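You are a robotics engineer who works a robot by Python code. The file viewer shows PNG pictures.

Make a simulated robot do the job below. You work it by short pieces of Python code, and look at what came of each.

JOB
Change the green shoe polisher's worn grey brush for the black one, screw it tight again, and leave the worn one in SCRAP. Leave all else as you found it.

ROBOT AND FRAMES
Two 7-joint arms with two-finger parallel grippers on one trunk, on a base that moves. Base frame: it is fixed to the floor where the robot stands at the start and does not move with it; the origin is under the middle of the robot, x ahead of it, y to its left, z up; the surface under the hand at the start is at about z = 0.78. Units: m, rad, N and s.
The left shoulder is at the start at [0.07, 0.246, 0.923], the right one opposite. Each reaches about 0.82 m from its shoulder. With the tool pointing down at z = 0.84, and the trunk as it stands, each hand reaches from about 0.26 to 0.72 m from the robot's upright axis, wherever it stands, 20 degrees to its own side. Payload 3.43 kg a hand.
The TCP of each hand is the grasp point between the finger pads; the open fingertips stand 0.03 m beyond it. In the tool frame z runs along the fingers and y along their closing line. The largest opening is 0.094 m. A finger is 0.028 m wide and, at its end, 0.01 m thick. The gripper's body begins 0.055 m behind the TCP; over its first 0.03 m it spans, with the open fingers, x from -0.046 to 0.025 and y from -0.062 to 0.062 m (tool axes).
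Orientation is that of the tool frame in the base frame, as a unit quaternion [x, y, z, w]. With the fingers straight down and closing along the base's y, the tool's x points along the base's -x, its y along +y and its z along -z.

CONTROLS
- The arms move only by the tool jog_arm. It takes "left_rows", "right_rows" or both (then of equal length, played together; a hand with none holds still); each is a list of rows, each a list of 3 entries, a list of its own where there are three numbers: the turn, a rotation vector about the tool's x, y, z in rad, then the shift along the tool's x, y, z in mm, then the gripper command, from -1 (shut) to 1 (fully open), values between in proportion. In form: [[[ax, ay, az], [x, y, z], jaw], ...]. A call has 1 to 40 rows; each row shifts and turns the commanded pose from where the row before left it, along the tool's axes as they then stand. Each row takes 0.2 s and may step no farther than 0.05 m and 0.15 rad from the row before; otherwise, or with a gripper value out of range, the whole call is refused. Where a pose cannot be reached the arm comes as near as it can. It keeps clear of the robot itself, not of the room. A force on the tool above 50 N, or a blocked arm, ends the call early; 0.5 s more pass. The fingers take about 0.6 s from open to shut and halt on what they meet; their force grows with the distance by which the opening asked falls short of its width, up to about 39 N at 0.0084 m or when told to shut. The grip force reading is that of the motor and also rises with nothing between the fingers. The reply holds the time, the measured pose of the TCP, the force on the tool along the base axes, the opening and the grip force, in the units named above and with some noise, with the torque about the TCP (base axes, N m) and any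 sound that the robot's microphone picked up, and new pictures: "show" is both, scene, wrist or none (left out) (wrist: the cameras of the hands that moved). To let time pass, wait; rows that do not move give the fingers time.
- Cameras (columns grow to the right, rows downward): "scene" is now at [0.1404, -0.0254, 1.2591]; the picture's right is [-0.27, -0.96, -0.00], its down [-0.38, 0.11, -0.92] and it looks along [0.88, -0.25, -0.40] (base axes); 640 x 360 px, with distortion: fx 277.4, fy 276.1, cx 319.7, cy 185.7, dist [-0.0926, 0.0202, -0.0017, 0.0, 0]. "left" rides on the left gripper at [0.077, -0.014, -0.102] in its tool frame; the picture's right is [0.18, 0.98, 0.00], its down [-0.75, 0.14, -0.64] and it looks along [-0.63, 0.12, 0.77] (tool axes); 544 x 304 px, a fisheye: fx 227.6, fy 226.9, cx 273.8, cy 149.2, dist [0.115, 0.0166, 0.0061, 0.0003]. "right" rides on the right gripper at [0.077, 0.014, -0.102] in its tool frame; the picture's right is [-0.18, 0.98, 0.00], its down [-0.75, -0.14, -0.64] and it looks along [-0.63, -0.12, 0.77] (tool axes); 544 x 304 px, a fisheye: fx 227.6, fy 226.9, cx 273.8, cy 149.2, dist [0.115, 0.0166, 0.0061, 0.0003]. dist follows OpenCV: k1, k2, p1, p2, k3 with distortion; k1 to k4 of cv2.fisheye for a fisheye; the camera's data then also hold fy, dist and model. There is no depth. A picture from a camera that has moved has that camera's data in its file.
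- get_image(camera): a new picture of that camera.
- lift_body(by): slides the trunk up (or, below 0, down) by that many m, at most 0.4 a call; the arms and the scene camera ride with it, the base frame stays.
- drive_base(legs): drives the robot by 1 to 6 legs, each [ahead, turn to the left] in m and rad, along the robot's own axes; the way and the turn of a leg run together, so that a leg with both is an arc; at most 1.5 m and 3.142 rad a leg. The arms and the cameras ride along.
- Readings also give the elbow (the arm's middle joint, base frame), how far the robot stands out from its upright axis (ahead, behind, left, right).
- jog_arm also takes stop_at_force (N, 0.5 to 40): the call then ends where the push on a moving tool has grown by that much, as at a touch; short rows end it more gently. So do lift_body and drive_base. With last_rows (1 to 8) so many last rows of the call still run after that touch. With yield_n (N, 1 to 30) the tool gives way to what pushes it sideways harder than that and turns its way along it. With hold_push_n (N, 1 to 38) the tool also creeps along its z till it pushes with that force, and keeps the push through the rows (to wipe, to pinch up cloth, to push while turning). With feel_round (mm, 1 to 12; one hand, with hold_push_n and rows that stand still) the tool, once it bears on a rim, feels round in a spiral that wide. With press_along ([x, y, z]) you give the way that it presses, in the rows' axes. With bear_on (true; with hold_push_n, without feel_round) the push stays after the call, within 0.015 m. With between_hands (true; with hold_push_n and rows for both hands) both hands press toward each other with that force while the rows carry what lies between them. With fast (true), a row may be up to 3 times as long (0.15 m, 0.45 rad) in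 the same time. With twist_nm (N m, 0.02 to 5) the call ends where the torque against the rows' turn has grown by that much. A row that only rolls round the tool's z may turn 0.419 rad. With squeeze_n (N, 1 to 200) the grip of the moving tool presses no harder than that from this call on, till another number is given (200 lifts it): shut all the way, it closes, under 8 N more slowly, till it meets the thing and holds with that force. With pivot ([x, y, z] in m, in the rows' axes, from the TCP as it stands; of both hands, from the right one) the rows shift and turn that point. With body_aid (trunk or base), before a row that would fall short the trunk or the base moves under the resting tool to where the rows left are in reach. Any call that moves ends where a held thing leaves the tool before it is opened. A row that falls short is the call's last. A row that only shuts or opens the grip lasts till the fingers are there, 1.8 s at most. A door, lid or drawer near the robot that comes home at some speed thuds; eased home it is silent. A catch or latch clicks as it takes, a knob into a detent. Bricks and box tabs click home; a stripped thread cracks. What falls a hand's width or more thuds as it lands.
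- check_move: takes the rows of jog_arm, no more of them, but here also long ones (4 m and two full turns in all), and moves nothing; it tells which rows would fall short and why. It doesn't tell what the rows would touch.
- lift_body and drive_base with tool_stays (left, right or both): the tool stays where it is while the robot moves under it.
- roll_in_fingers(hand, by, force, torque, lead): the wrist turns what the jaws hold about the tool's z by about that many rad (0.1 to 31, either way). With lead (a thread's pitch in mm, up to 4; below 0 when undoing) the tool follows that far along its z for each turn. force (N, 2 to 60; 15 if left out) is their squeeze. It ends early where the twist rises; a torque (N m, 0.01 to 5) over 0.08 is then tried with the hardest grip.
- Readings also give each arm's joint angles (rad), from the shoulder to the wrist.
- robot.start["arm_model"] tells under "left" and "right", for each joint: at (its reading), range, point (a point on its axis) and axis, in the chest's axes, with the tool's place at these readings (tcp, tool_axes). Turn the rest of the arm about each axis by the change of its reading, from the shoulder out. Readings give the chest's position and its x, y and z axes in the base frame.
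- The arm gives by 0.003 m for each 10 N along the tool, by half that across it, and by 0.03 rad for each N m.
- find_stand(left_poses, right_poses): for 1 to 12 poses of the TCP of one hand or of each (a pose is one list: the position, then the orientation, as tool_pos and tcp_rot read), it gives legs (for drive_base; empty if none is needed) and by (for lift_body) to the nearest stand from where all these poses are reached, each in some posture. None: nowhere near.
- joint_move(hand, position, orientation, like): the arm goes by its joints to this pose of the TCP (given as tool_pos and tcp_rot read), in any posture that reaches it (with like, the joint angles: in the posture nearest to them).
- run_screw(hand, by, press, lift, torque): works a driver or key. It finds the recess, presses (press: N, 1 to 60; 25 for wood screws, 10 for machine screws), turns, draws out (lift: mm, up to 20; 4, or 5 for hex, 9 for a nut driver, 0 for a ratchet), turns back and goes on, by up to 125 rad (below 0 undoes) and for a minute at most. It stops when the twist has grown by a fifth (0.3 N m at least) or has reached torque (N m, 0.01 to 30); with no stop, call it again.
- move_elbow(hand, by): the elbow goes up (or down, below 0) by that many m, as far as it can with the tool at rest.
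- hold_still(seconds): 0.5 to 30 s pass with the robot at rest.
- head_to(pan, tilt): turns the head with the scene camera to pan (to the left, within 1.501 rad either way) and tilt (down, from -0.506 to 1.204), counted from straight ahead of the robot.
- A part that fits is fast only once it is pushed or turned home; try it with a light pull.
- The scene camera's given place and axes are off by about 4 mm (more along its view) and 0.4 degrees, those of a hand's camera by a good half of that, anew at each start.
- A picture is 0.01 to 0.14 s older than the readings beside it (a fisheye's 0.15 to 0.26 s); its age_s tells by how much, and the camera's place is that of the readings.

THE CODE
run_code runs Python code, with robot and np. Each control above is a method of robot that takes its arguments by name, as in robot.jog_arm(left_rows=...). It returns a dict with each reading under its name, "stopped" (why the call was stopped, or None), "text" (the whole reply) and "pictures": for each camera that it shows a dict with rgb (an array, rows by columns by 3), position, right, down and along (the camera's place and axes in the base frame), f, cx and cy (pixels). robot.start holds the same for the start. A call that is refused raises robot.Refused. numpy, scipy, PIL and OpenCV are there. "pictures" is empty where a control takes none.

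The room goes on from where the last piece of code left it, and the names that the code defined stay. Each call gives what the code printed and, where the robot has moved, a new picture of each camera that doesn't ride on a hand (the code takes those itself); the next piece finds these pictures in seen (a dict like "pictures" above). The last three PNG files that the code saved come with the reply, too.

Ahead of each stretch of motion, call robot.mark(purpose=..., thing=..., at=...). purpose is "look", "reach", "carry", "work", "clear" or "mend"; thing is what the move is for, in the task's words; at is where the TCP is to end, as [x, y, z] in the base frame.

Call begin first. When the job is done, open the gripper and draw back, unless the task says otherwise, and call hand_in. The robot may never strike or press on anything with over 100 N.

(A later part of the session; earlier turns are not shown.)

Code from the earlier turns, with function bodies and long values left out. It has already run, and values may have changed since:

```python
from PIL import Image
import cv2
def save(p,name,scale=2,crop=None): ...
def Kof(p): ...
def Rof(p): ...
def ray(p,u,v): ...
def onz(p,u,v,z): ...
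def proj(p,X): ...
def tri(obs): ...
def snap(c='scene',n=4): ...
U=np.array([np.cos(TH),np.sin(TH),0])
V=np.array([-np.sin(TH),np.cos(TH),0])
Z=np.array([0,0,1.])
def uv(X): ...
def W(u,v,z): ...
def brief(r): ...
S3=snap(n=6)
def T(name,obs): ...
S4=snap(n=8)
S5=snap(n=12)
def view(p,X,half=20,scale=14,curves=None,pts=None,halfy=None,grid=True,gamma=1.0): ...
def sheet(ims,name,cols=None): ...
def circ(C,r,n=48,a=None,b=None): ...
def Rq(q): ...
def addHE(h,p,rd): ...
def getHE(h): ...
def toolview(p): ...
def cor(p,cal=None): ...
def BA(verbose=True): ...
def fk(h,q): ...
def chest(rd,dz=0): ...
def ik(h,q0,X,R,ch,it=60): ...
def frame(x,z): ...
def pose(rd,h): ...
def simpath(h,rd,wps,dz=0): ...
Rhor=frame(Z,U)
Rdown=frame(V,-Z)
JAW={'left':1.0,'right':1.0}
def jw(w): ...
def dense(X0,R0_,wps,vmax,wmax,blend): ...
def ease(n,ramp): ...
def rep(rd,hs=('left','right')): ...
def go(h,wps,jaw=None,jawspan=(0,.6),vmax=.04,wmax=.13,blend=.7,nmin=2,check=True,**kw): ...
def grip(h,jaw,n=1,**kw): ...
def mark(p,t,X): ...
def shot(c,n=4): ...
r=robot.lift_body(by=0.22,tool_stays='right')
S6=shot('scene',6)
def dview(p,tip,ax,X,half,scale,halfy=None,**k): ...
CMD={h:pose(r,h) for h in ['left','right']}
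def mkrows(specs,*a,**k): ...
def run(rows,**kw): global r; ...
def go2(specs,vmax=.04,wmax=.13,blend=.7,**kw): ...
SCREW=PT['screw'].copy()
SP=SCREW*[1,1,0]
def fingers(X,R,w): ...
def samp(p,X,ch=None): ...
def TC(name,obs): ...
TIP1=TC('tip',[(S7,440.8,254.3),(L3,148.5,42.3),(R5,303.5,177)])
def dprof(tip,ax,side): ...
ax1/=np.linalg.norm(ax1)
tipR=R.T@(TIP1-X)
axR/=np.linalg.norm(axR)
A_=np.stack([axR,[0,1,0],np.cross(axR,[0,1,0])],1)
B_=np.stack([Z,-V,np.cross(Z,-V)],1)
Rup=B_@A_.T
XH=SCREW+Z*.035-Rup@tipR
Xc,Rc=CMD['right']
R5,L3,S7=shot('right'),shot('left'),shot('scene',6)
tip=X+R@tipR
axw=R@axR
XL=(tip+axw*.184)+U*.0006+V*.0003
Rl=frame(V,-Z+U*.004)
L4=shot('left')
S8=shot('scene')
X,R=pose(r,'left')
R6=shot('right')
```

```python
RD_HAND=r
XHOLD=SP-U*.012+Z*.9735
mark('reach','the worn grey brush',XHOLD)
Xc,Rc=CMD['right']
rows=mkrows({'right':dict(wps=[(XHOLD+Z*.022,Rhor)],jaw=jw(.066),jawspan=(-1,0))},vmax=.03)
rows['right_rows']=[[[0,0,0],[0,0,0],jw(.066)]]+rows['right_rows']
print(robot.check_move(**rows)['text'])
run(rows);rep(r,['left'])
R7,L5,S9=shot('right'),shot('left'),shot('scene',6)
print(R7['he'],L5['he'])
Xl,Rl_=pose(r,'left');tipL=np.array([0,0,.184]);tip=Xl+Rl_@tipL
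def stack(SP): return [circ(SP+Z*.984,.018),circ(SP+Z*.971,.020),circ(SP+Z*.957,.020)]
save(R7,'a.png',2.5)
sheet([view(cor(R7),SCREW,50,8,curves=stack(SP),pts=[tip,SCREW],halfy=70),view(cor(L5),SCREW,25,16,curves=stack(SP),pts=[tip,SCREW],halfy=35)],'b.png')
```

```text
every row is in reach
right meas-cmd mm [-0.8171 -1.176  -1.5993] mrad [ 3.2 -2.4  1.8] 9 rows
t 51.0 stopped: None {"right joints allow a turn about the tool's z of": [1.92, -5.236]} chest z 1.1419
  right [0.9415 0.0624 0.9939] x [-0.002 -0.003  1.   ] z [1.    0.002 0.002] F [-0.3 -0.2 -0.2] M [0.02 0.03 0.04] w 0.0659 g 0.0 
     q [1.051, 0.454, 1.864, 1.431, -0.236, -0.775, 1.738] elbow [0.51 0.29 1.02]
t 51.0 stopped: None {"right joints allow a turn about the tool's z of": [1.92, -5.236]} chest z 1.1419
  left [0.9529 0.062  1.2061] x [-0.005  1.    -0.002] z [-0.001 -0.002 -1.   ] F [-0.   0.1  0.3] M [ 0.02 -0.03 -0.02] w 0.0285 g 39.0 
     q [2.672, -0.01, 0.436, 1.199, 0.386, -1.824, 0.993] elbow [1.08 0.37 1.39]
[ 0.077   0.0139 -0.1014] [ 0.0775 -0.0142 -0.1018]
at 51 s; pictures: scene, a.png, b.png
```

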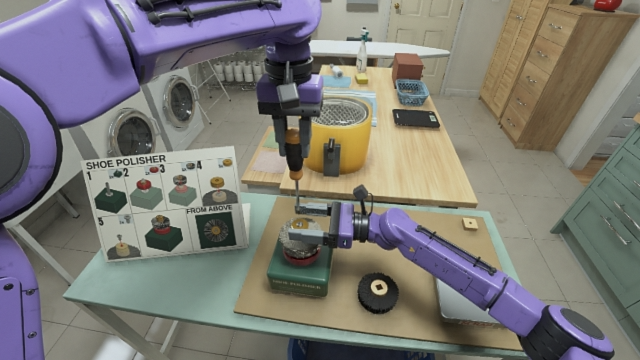

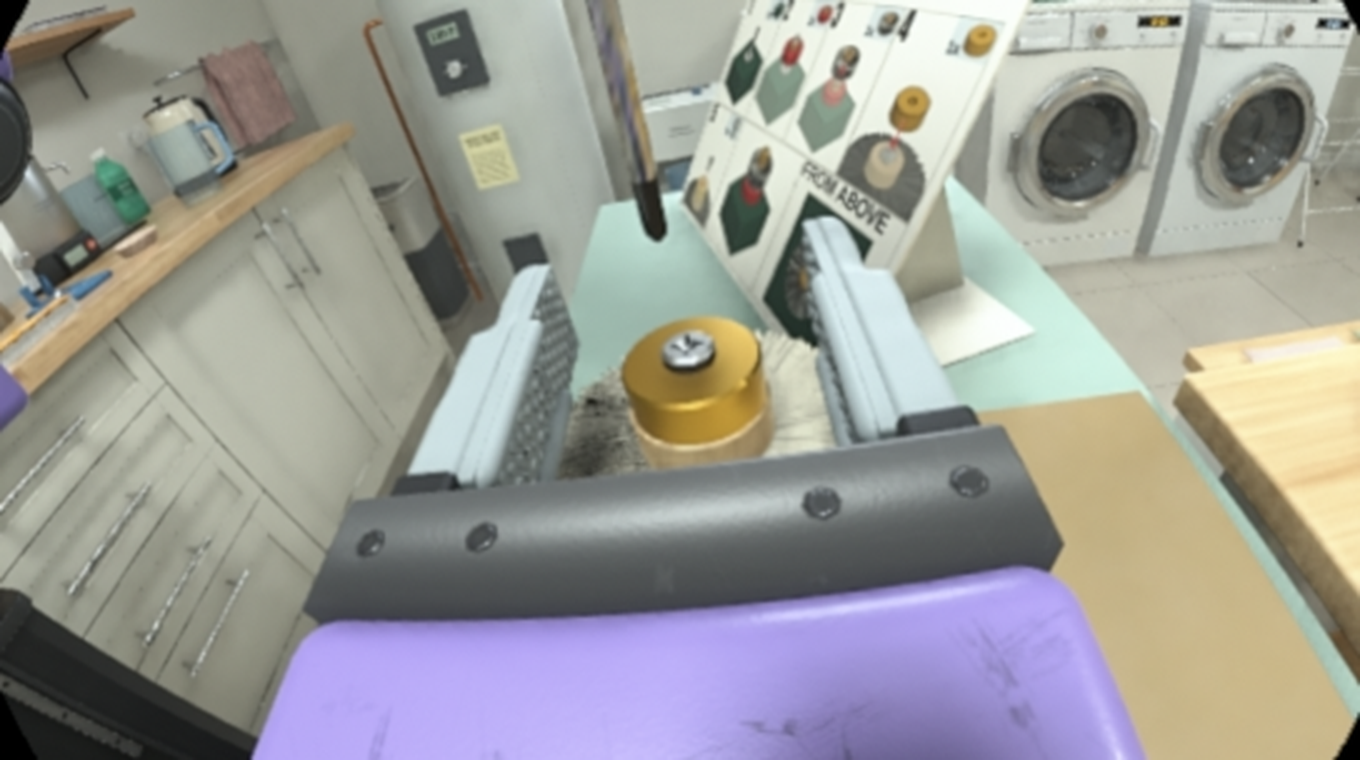

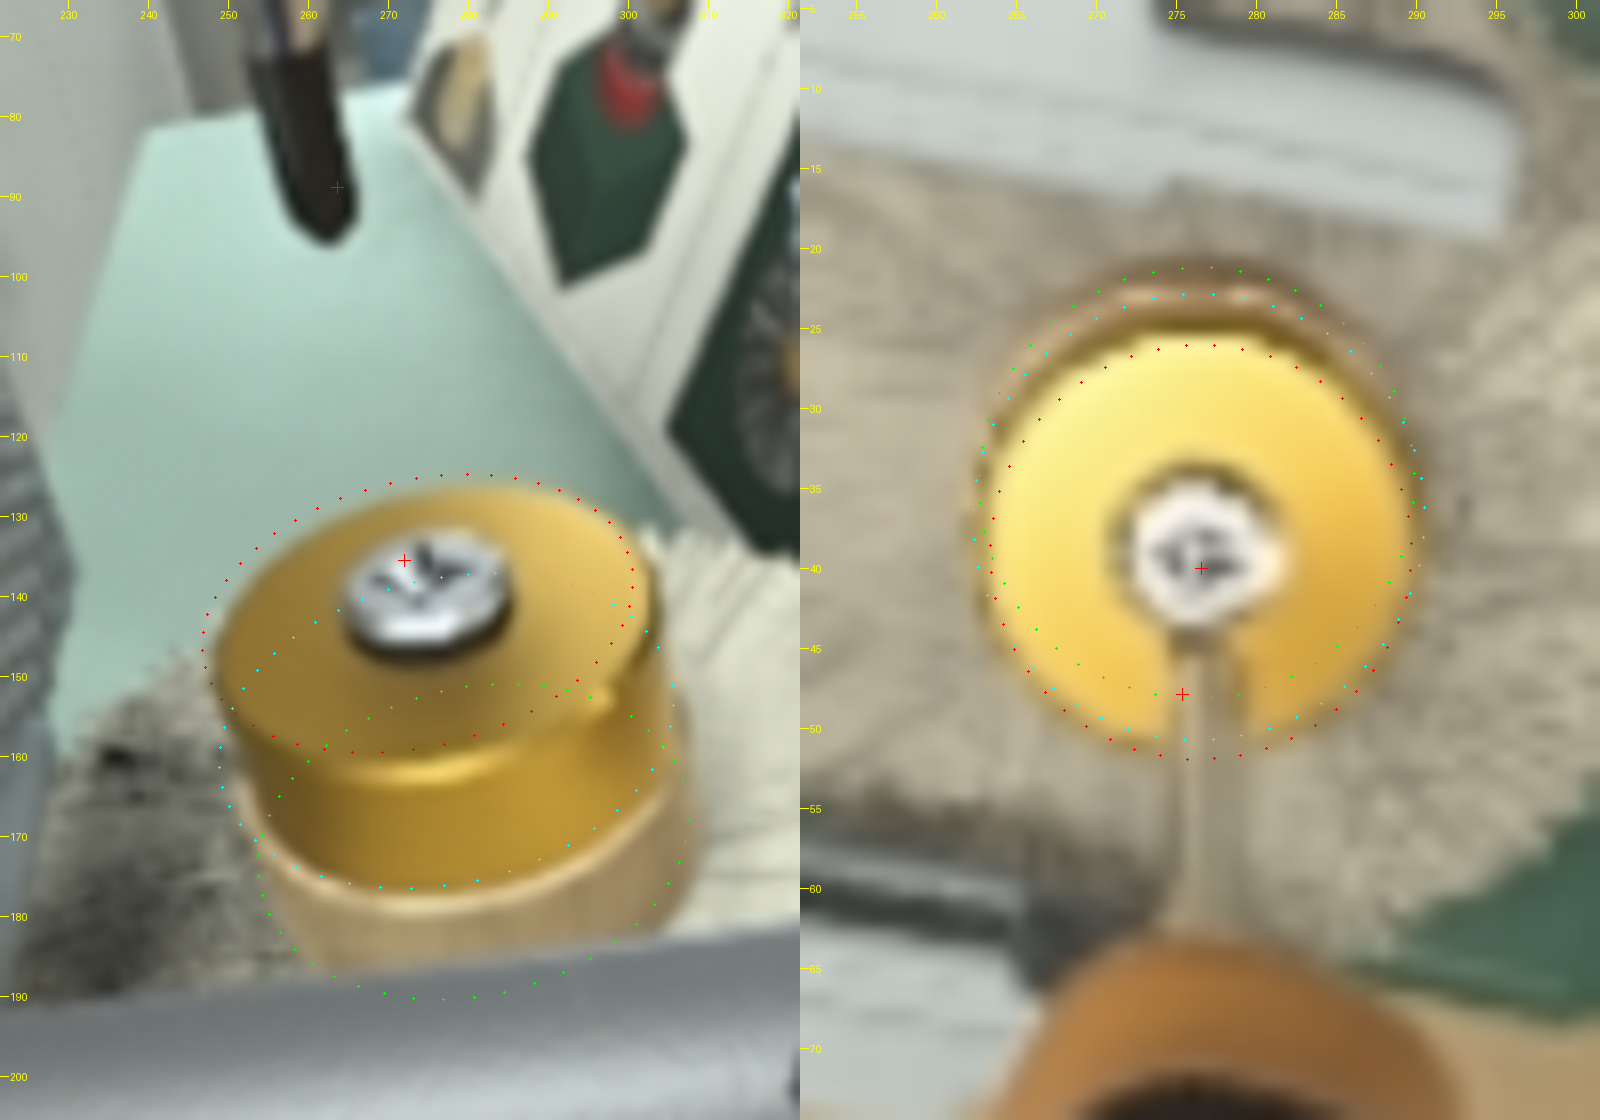

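```python
tipW=TC('tip',[(R7,262.7,95.3),(L5,276.6,44.8)])
scW=TC('screw',[(R7,274.2,137.3),(L5,276.3,39.6)])
tipL=Rl_.T@(tipW-Xl);print(tipL)
d=scW+Z*.006-tipW;print(uv(d))
Xc,Rc=CMD['right'];Xm,_=pose(r,'right')
tgt=scW*[1,1,0]-U*.012+Z*.973
go2({'right':dict(wps=[(Xc+tgt-Xm-Z*.0005,Rc)]),'left':dict(wps=[(CMD['left'][0]+d,CMD['left'][1])])},vmax=.012)
grip('right',-1,squeeze_n=30)
R8,L6,S10=shot('right'),shot('left'),shot('scene',6)
print(R8['he'],L6['he'])
Xl,Rl_=pose(r,'left');tip=Xl+Rl_@tipL
sheet([view(cor(R8),scW,32,12,pts=[tip,scW]),view(cor(L6),scW,16,24,pts=[tip,scW]),view(cor(S10),scW,16,24,pts=[tip,scW])],'b.png',2)
```

```text
tip [0.9539 0.0639 1.0175] [array([-1. ,  0.6]), array([0. , 0.5])]
screw [0.9541 0.0631 0.9865] [array([-0.8,  0.5]), array([0.1, 0.5])]
[0.0022 0.0012 0.1886]
[ 0.0002 -0.0008 -0.025 ]
right meas-cmd mm [-0.4552 -0.6039 -1.0993] mrad [ 1.6 -1.2  3.4] 4 rows
left meas-cmd mm [ 1.4694 -1.0423  0.4898] mrad [-1.6  5.2  4.6] 4 rows
t 52.3 stopped: None {"left joints allow a turn about the tool's z of": [5.236, -1.92], "right joints allow a turn about the tool's z of": [1.92, -5.236]} chest z 1.1419
  right [0.9425 0.0637 0.973 ] x [-0.001 -0.002  1.   ] z [1.    0.003 0.001] F [-0.1  0.3 -1.5] M [-0.03 -0.03  0.02] w 0.0659 g 0.1 
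     q [1.016, 0.44, 1.862, 1.398, -0.222, -0.794, 1.693] elbow [0.51 0.29 1.01]
  left [0.9547 0.0608 1.1808] x [-0.005  1.    -0.002] z [-0.001 -0.002 -1.   ] F [-0.4  0.2 -1. ] M [ 0.01  0.   -0.02] w 0.0285 g 38.5 
     q [2.665, -0.009, 0.426, 1.267, 0.34, -1.724, 0.949] elbow [1.08 0.37 1.39]
right meas-cmd mm [-0.2869 -0.1331 -0.6993] mrad [0.  0.  1.8] 1 rows
t 53.7 stopped: None {'left_mean force': [-0.21, 0.03, 0.13], 'right_mean force': [-0.17, -0.11, 0.09], "right joints allow a turn about the tool's z of": [1.92, -5.236]} chest z 1.1419
  right [0.9426 0.0641 0.9734] x [0. 0. 1.] z [1.    0.002 0.   ] F [-0.2  0.   0.6] M [-0.03 -0.02 -0.02] w 0.039 g 27.1 
     q [1.018, 0.44, 1.859, 1.4, -0.22, -0.791, 1.693] elbow [0.51 0.29 1.  ]
[ 0.0765  0.0144 -0.1025] [ 0.0776 -0.0148 -0.1034]
at 54 s; pictures: scene, b.png
```

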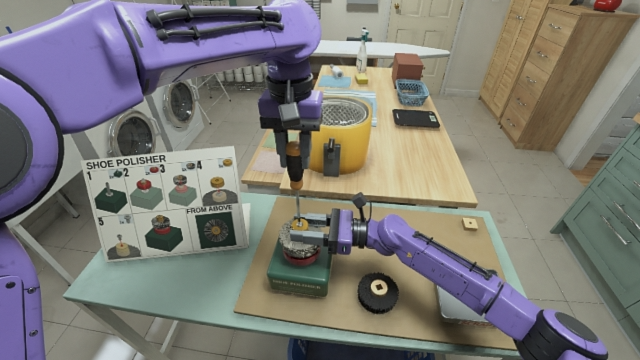

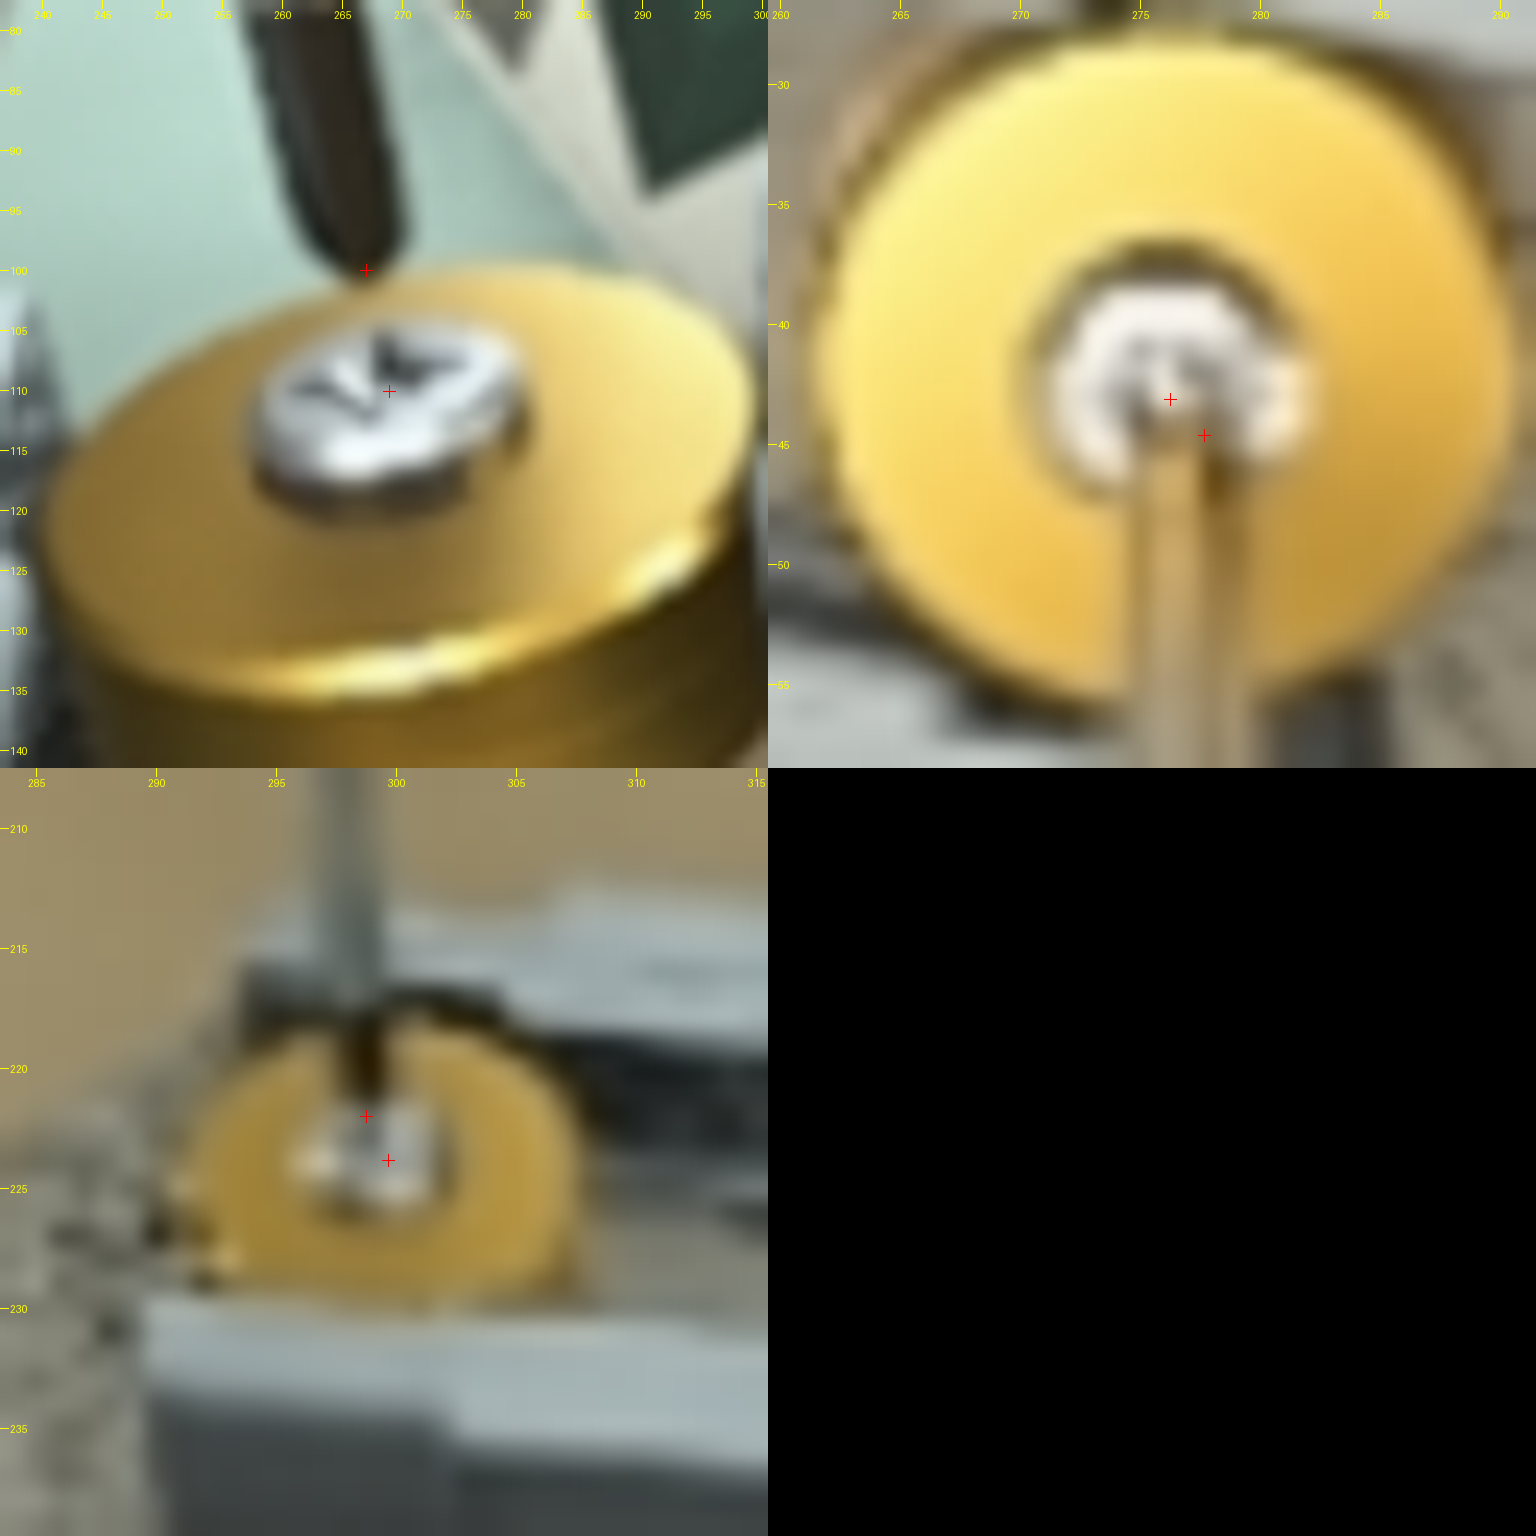

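```python
def rect(p,O,a,b,w,h,res=.0002):
    xs=np.arange(0,w,res);ys=np.arange(0,h,res);gx,gy=np.meshgrid(xs,ys)
    q=proj(cor(p),O+gx.reshape(-1,1)*a+gy.reshape(-1,1)*b).reshape(len(ys),len(xs),2).astype(np.float32)
    return cv2.remap(p['rgb'].astype(np.float32),q[...,0],q[...,1],cv2.INTER_CUBIC)
ims=[]
for p in [S4,S5,S3,S6]:
    a=rect(p,W(1.03,.139,.865),-U,-Z,.155,.07)[...,1];lo,hi=np.percentile(a[170:300,100:650],[1,99.7])
    ims.append(Image.fromarray(np.clip((a-lo)/(hi-lo)*255,0,255).astype(np.uint8)).convert('RGB'))
sheet(ims,'a.png',2)
```

```text
at 54 s; pictures: a.png
```

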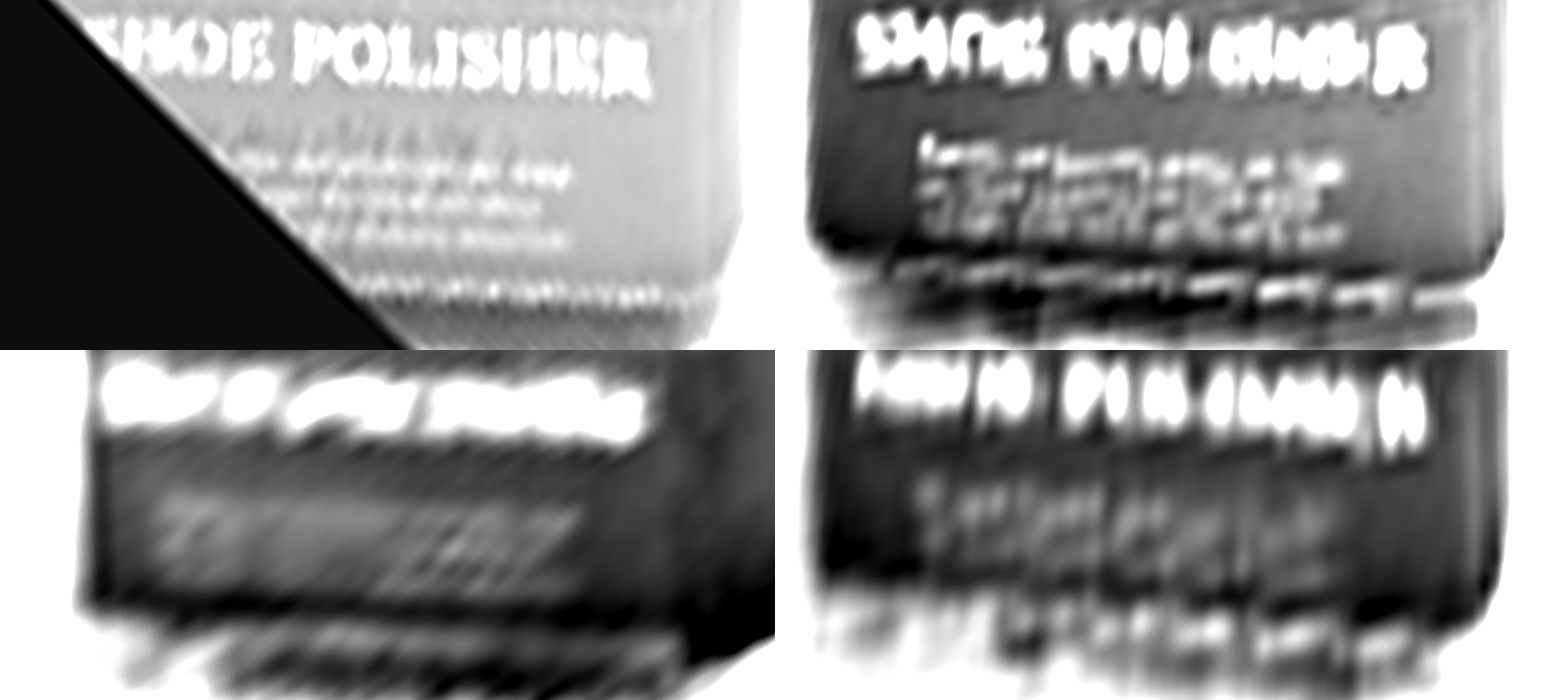

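```python
RD_SCREW0=r
mark('work','the screw of the shoe polisher',pose(r,'left')[0])
r=robot.run_screw(hand='left',by=-32,press=10,lift=4)
rep(r)
R9,L7,S11=shot('right'),shot('left'),shot('scene',6)
sheet([view(cor(R9),scW,45,9,pts=[scW]),view(cor(L7),scW,25,16,pts=[scW])],'a.png',2)
save(L7,'b.png',2)
```

```text
t 115.9 stopped: None {'turned': -18.448} chest z 1.1417
  left [0.9533 0.0655 1.1815] x [-0.889  0.457 -0.021] z [ 0.017 -0.014 -1.   ] F [ 1.   0.  -0.9] M [ 0.03 -0.01 -0.03] w 0.0285 g 38.5 
     q [2.756, -0.232, 0.157, 1.293, 0.654, -1.702, 1.831] elbow [1.03 0.39 1.39]
  right [0.9426 0.064  0.9735] x [-0.001 -0.002  1.   ] z [1.    0.003 0.001] F [0.1 0.9 0.9] M [-0.04 -0.03  0.02] w 0.039 g 26.3 
     q [1.019, 0.44, 1.859, 1.398, -0.218, -0.794, 1.693] elbow [0.51 0.29 1.  ]
at 116 s; pictures: scene, a.png, b.png
```

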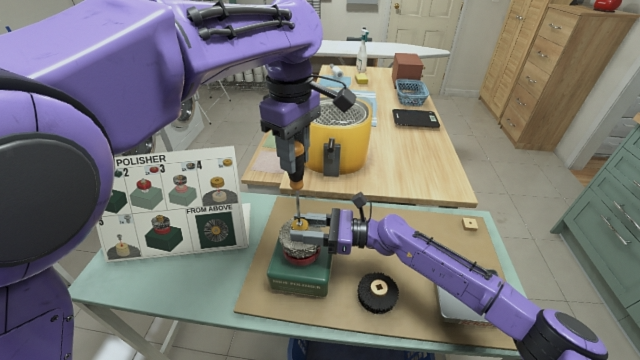

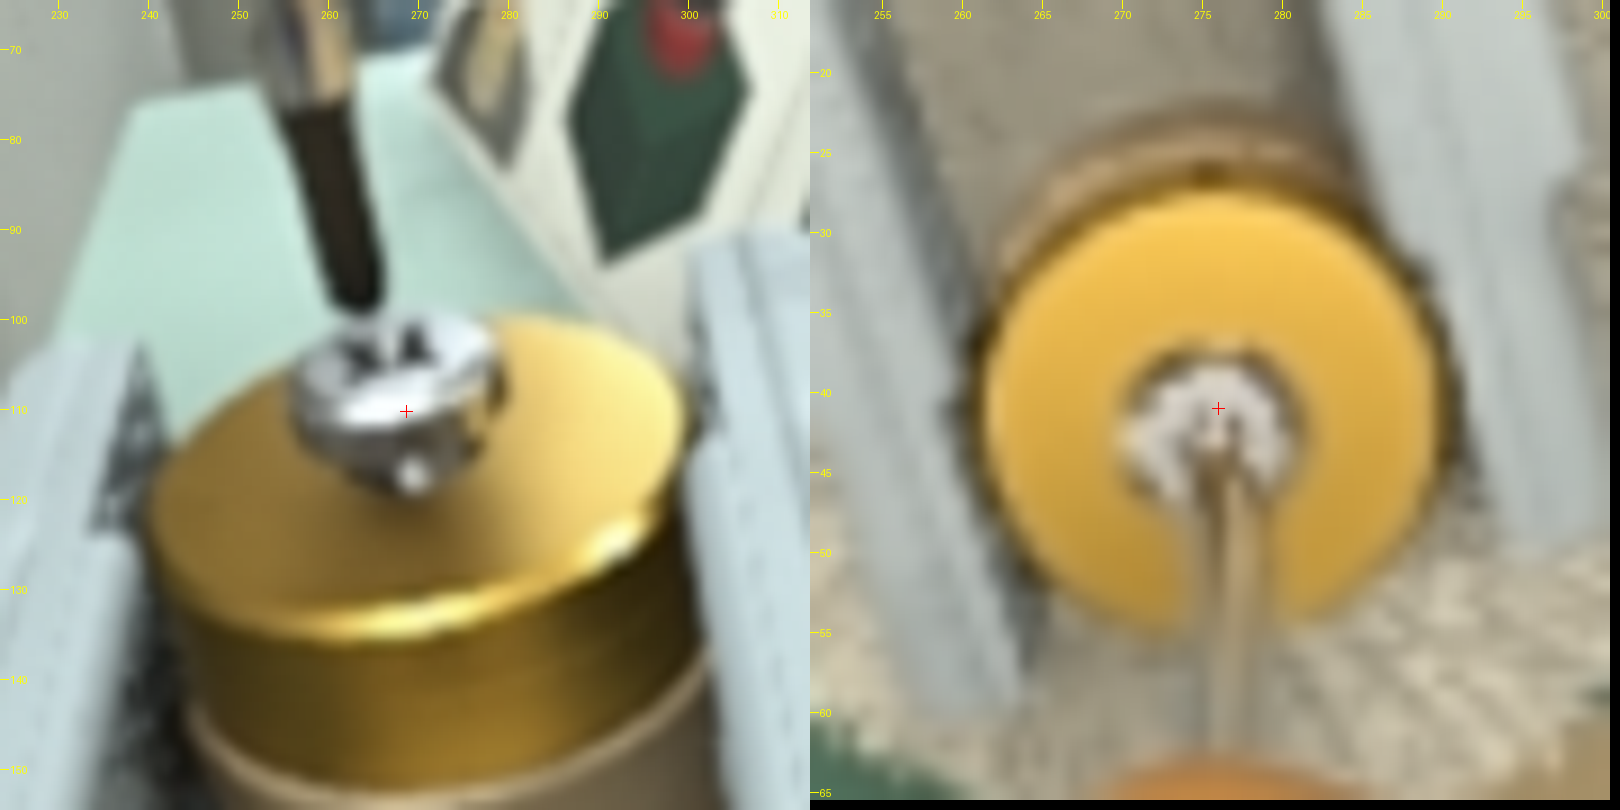

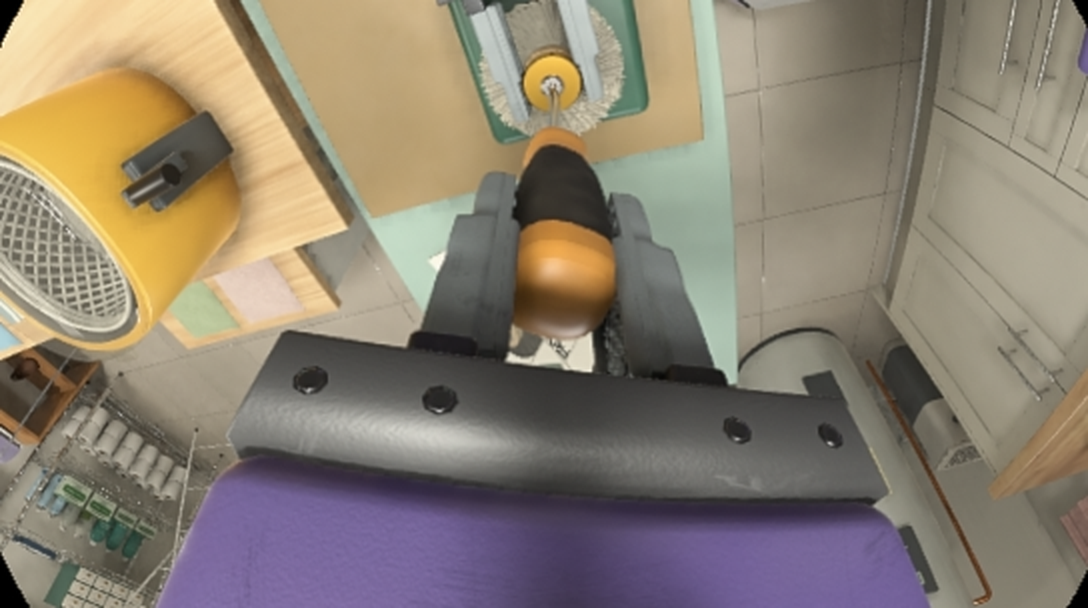

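```python
def headz(p,u,v,SPc):
    o,d=ray(cor(p),u,v);t=((SPc-o)[:2]@d[:2])/(d[:2]@d[:2]);return uv(o+d*t)
print(headz(R8,268,109.3,scW),headz(R9,267,103.8,scW))
r=robot.run_screw(hand='left',by=-22,press=10,lift=4)
rep(r)
R10,L8=shot('right'),shot('left')
sheet([view(cor(R10),scW,45,9,pts=[scW+Z*k*.005 for k in range(3)]),view(cor(L8),scW,25,16,pts=[scW])],'a.png',2)
```

```text
[0.9541 0.0635 0.9872] [0.9541 0.0632 0.9909]
t 162.9 stopped: it comes no further out {'turned': -19.007} chest z 1.1403
  left [0.9528 0.0637 1.1838] x [-0.732  0.682 -0.02 ] z [ 0.018 -0.01  -1.   ] F [ 0.3 -0.5 -0.6] M [-0.04 -0.01  0.  ] w 0.0285 g 39.1 
     q [2.751, -0.237, 0.154, 1.274, 0.667, -1.724, 1.569] elbow [1.03 0.39 1.39]
  right [0.9425 0.064  0.9735] x [-0.001 -0.002  1.   ] z [1.    0.003 0.001] F [ 0.6  1.2 -0.9] M [ 0.02 -0.04  0.01] w 0.039 g 27.1 
     q [1.025, 0.443, 1.859, 1.403, -0.22, -0.791, 1.698] elbow [0.51 0.29 1.  ]
at 163 s; pictures: scene, a.png
```

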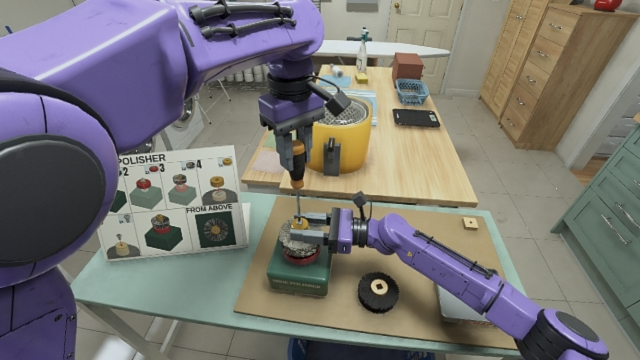

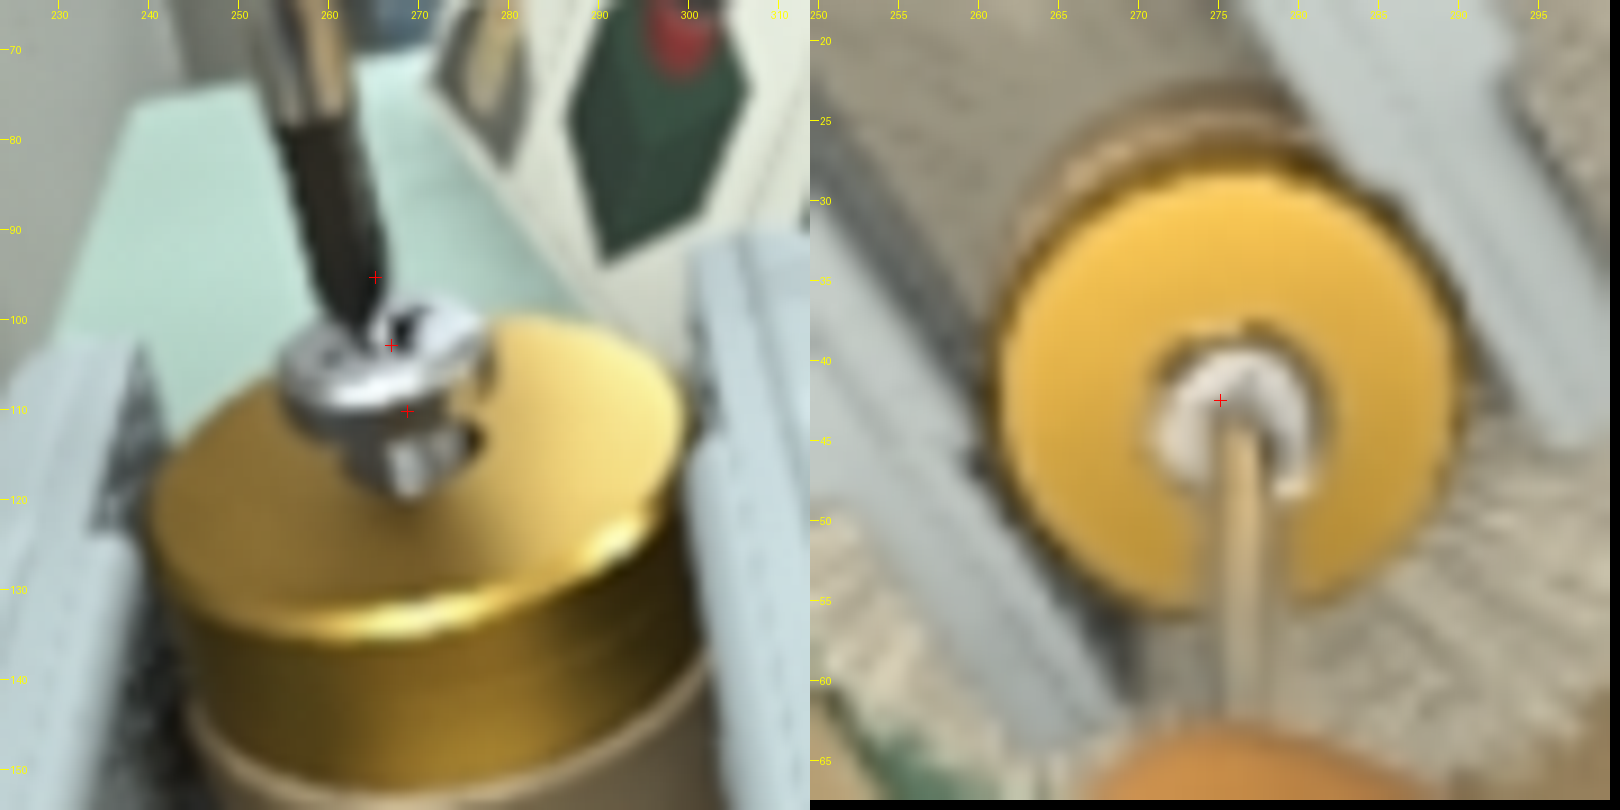

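```python
CMD['left']=pose(r,'left');RD_SCREW1=r
XPARK=W(1.13,.12,1.23)
mark('clear','the screwdriver',XPARK)
Xc,Rc=CMD['left']
go('left',[(Xc+Z*.02,Rc)],vmax=.008)
R11,L9=shot('right'),shot('left')
Xl,Rl_=pose(r,'left');tip=Xl+Rl_@tipL
sheet([view(cor(R11),scW,45,9,pts=[scW+Z*.005,tip]),view(cor(L9),scW,25,16,pts=[scW+Z*.005,tip])],'a.png',2)
save(R7,'b.png',9,(270,0,410,110))
```

```text
left meas-cmd mm [-1.1615  0.3734 -0.4004] mrad [-1.5  2.4 -0. ] 4 rows
t 164.1 stopped: None {"left joints allow a turn about the tool's z of": [5.934, -0.873]} chest z 1.1407
  left [0.9517 0.0641 1.2034] x [-0.732  0.681 -0.02 ] z [ 0.016 -0.012 -1.   ] F [ 0.1 -0.4 -0.1] M [-0.    0.01  0.  ] w 0.0285 g 38.8 
     q [2.742, -0.188, 0.206, 1.215, 0.63, -1.798, 1.644] elbow [1.04 0.39 1.39]
at 164 s; pictures: scene, a.png, b.png
```

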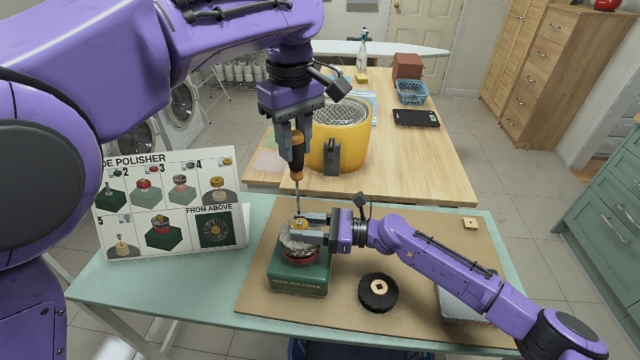

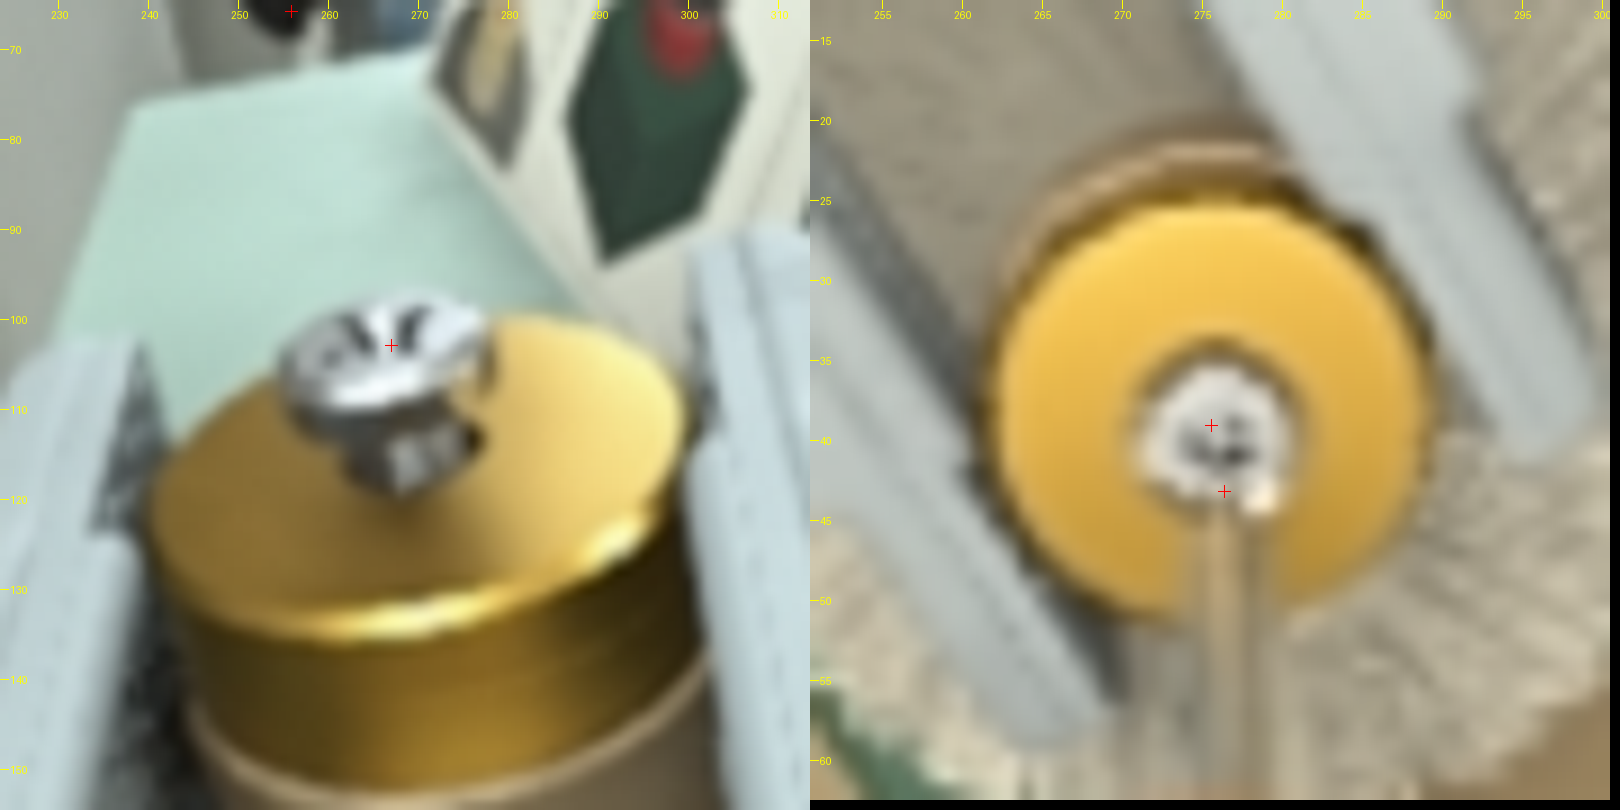

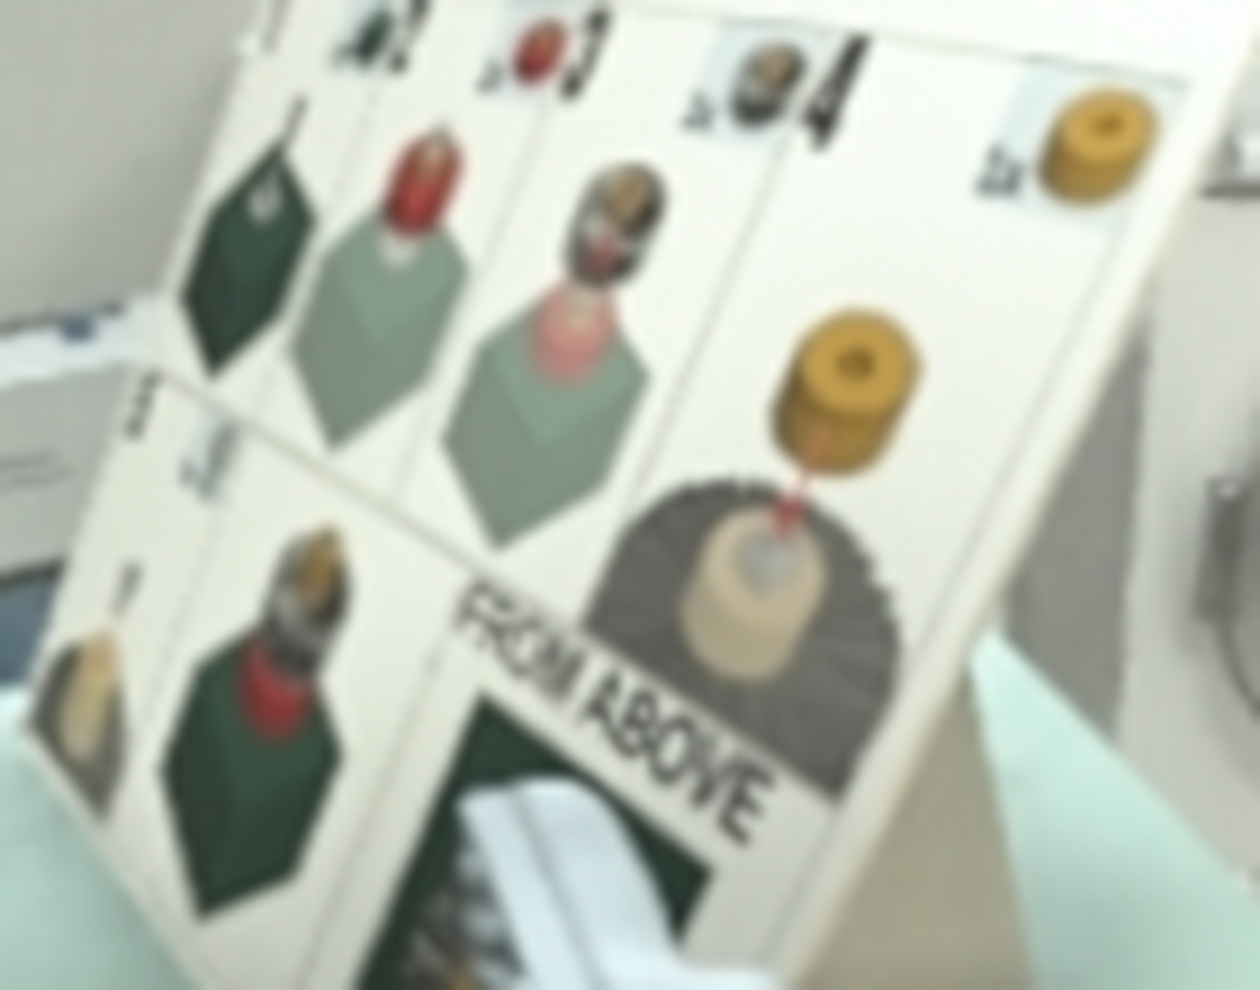

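```python
def pad(rows):
    n=max(len(v) for v in rows.values())
    return {k:v+[[[0,0,0],[0,0,0],v[-1][2]]]*(n-len(v)) for k,v in rows.items()}
def still(j,n): return [[[0,0,0],[0,0,0],j]]*n
def runc(rows,**kw):
    c=robot.check_move(**rows)
    if 'every row is in reach' not in c['text']: print('NOT MOVED',c['text']); raise RuntimeError('reach')
    return run(rows,**kw)
SP=W(.9542,.0637,0)
XPARK=W(1.15,.14,1.21)
simpath('right',r,[(SP+Z*1.06,Rdown),(SP+Z*1.0,Rdown),(W(.72,0,.825),Rdown),(W(.53,.11,.86),Rdown),(W(.76,.115,.855),Rdown)])
Xc,Rc=CMD['right']
rl=mkrows({'left':dict(wps=[(XPARK,Rdown)])})['left_rows']
rr=mkrows({'right':dict(wps=[(Xc+Z*.055,Rc),(SP+Z*1.055,Rdown)],jaw=jw(.062),jawspan=(-1,0))})['right_rows']
mark('reach','the brass cap with the screw',SP+Z*1.0015)
runc(pad(dict(left_rows=rl,right_rows=still(jw(.062),2)+rr)))
R12,L10,S12=shot('right'),shot('left'),shot('scene')
print(R12['he'])
def stack(SP): return [circ(SP+Z*.9825,.018),circ(SP+Z*.970,.020),circ(SP+Z*.956,.020)]
sheet([view(cor(R12),SP+Z*.975,40,10,curves=stack(SP)),view(cor(L10),SP+Z*.975,25,16,curves=stack(SP))],'a.png',2)
save(L10,'b.png',2)
```

```text
[0.9542 0.0637 1.06  ] [ 1.85 -0.17  1.49  0.87 -0.6  -2.03  1.71] 0.0 elbow [0.68 0.26 1.21]
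[0.9542 0.0637 1.    ] [ 1.75 -0.14  1.45  0.94 -0.73 -1.89  1.67] 0.0 elbow [0.67 0.25 1.19]
[ 0.72  -0.     0.825] [ 1.53  0.38  1.25  1.16 -1.04 -1.48  1.18] 0.0 elbow [0.52 0.25 1.12]
[0.53 0.11 0.86] [ 1.7   1.12  1.16  1.8  -1.14 -1.51  1.11] 0.0 elbow [0.36 0.38 1.15]
[0.76  0.115 0.855] [ 1.67  0.53  1.19  1.73 -1.12 -1.46  1.59] 0.0 elbow [0.48 0.27 1.16]
left meas-cmd mm [ 1.3276  1.7703 -1.2005] mrad [0.8 4.4 6.2] 22 rows
right meas-cmd mm [ 0.0281 -0.7946 -0.0006] mrad [-3.2  2.3 -1. ] 22 rows
t 169.0 stopped: None {"left joints allow a turn about the tool's z of": [5.061, -1.92], "right joints allow a turn about the tool's z of": [1.571, -5.236]} chest z 1.1401
  left [1.1513 0.1418 1.2088] x [-0.006  1.     0.001] z [-0.004  0.001 -1.   ] F [ 0.3  0.5 -1.6] M [-0.02  0.   -0.01] w 0.0285 g 38.6 
     q [2.958, 0.649, 0.436, 1.651, -0.031, -1.939, 1.035] elbow [1.27 0.45 1.37]
  right [0.9542 0.0629 1.055 ] x [ 0.001  1.    -0.003] z [-0.002 -0.003 -1.   ] F [-0.5 -0.1  1.3] M [-0.02  0.02 -0.02] w 0.0617 g 0.1 
     q [1.871, -0.164, 1.436, 0.883, -0.579, -1.981, 1.682] elbow [0.68 0.26 1.22]
[ 0.0776  0.0146 -0.1021]
at 169 s; pictures: scene, a.png, b.png
```

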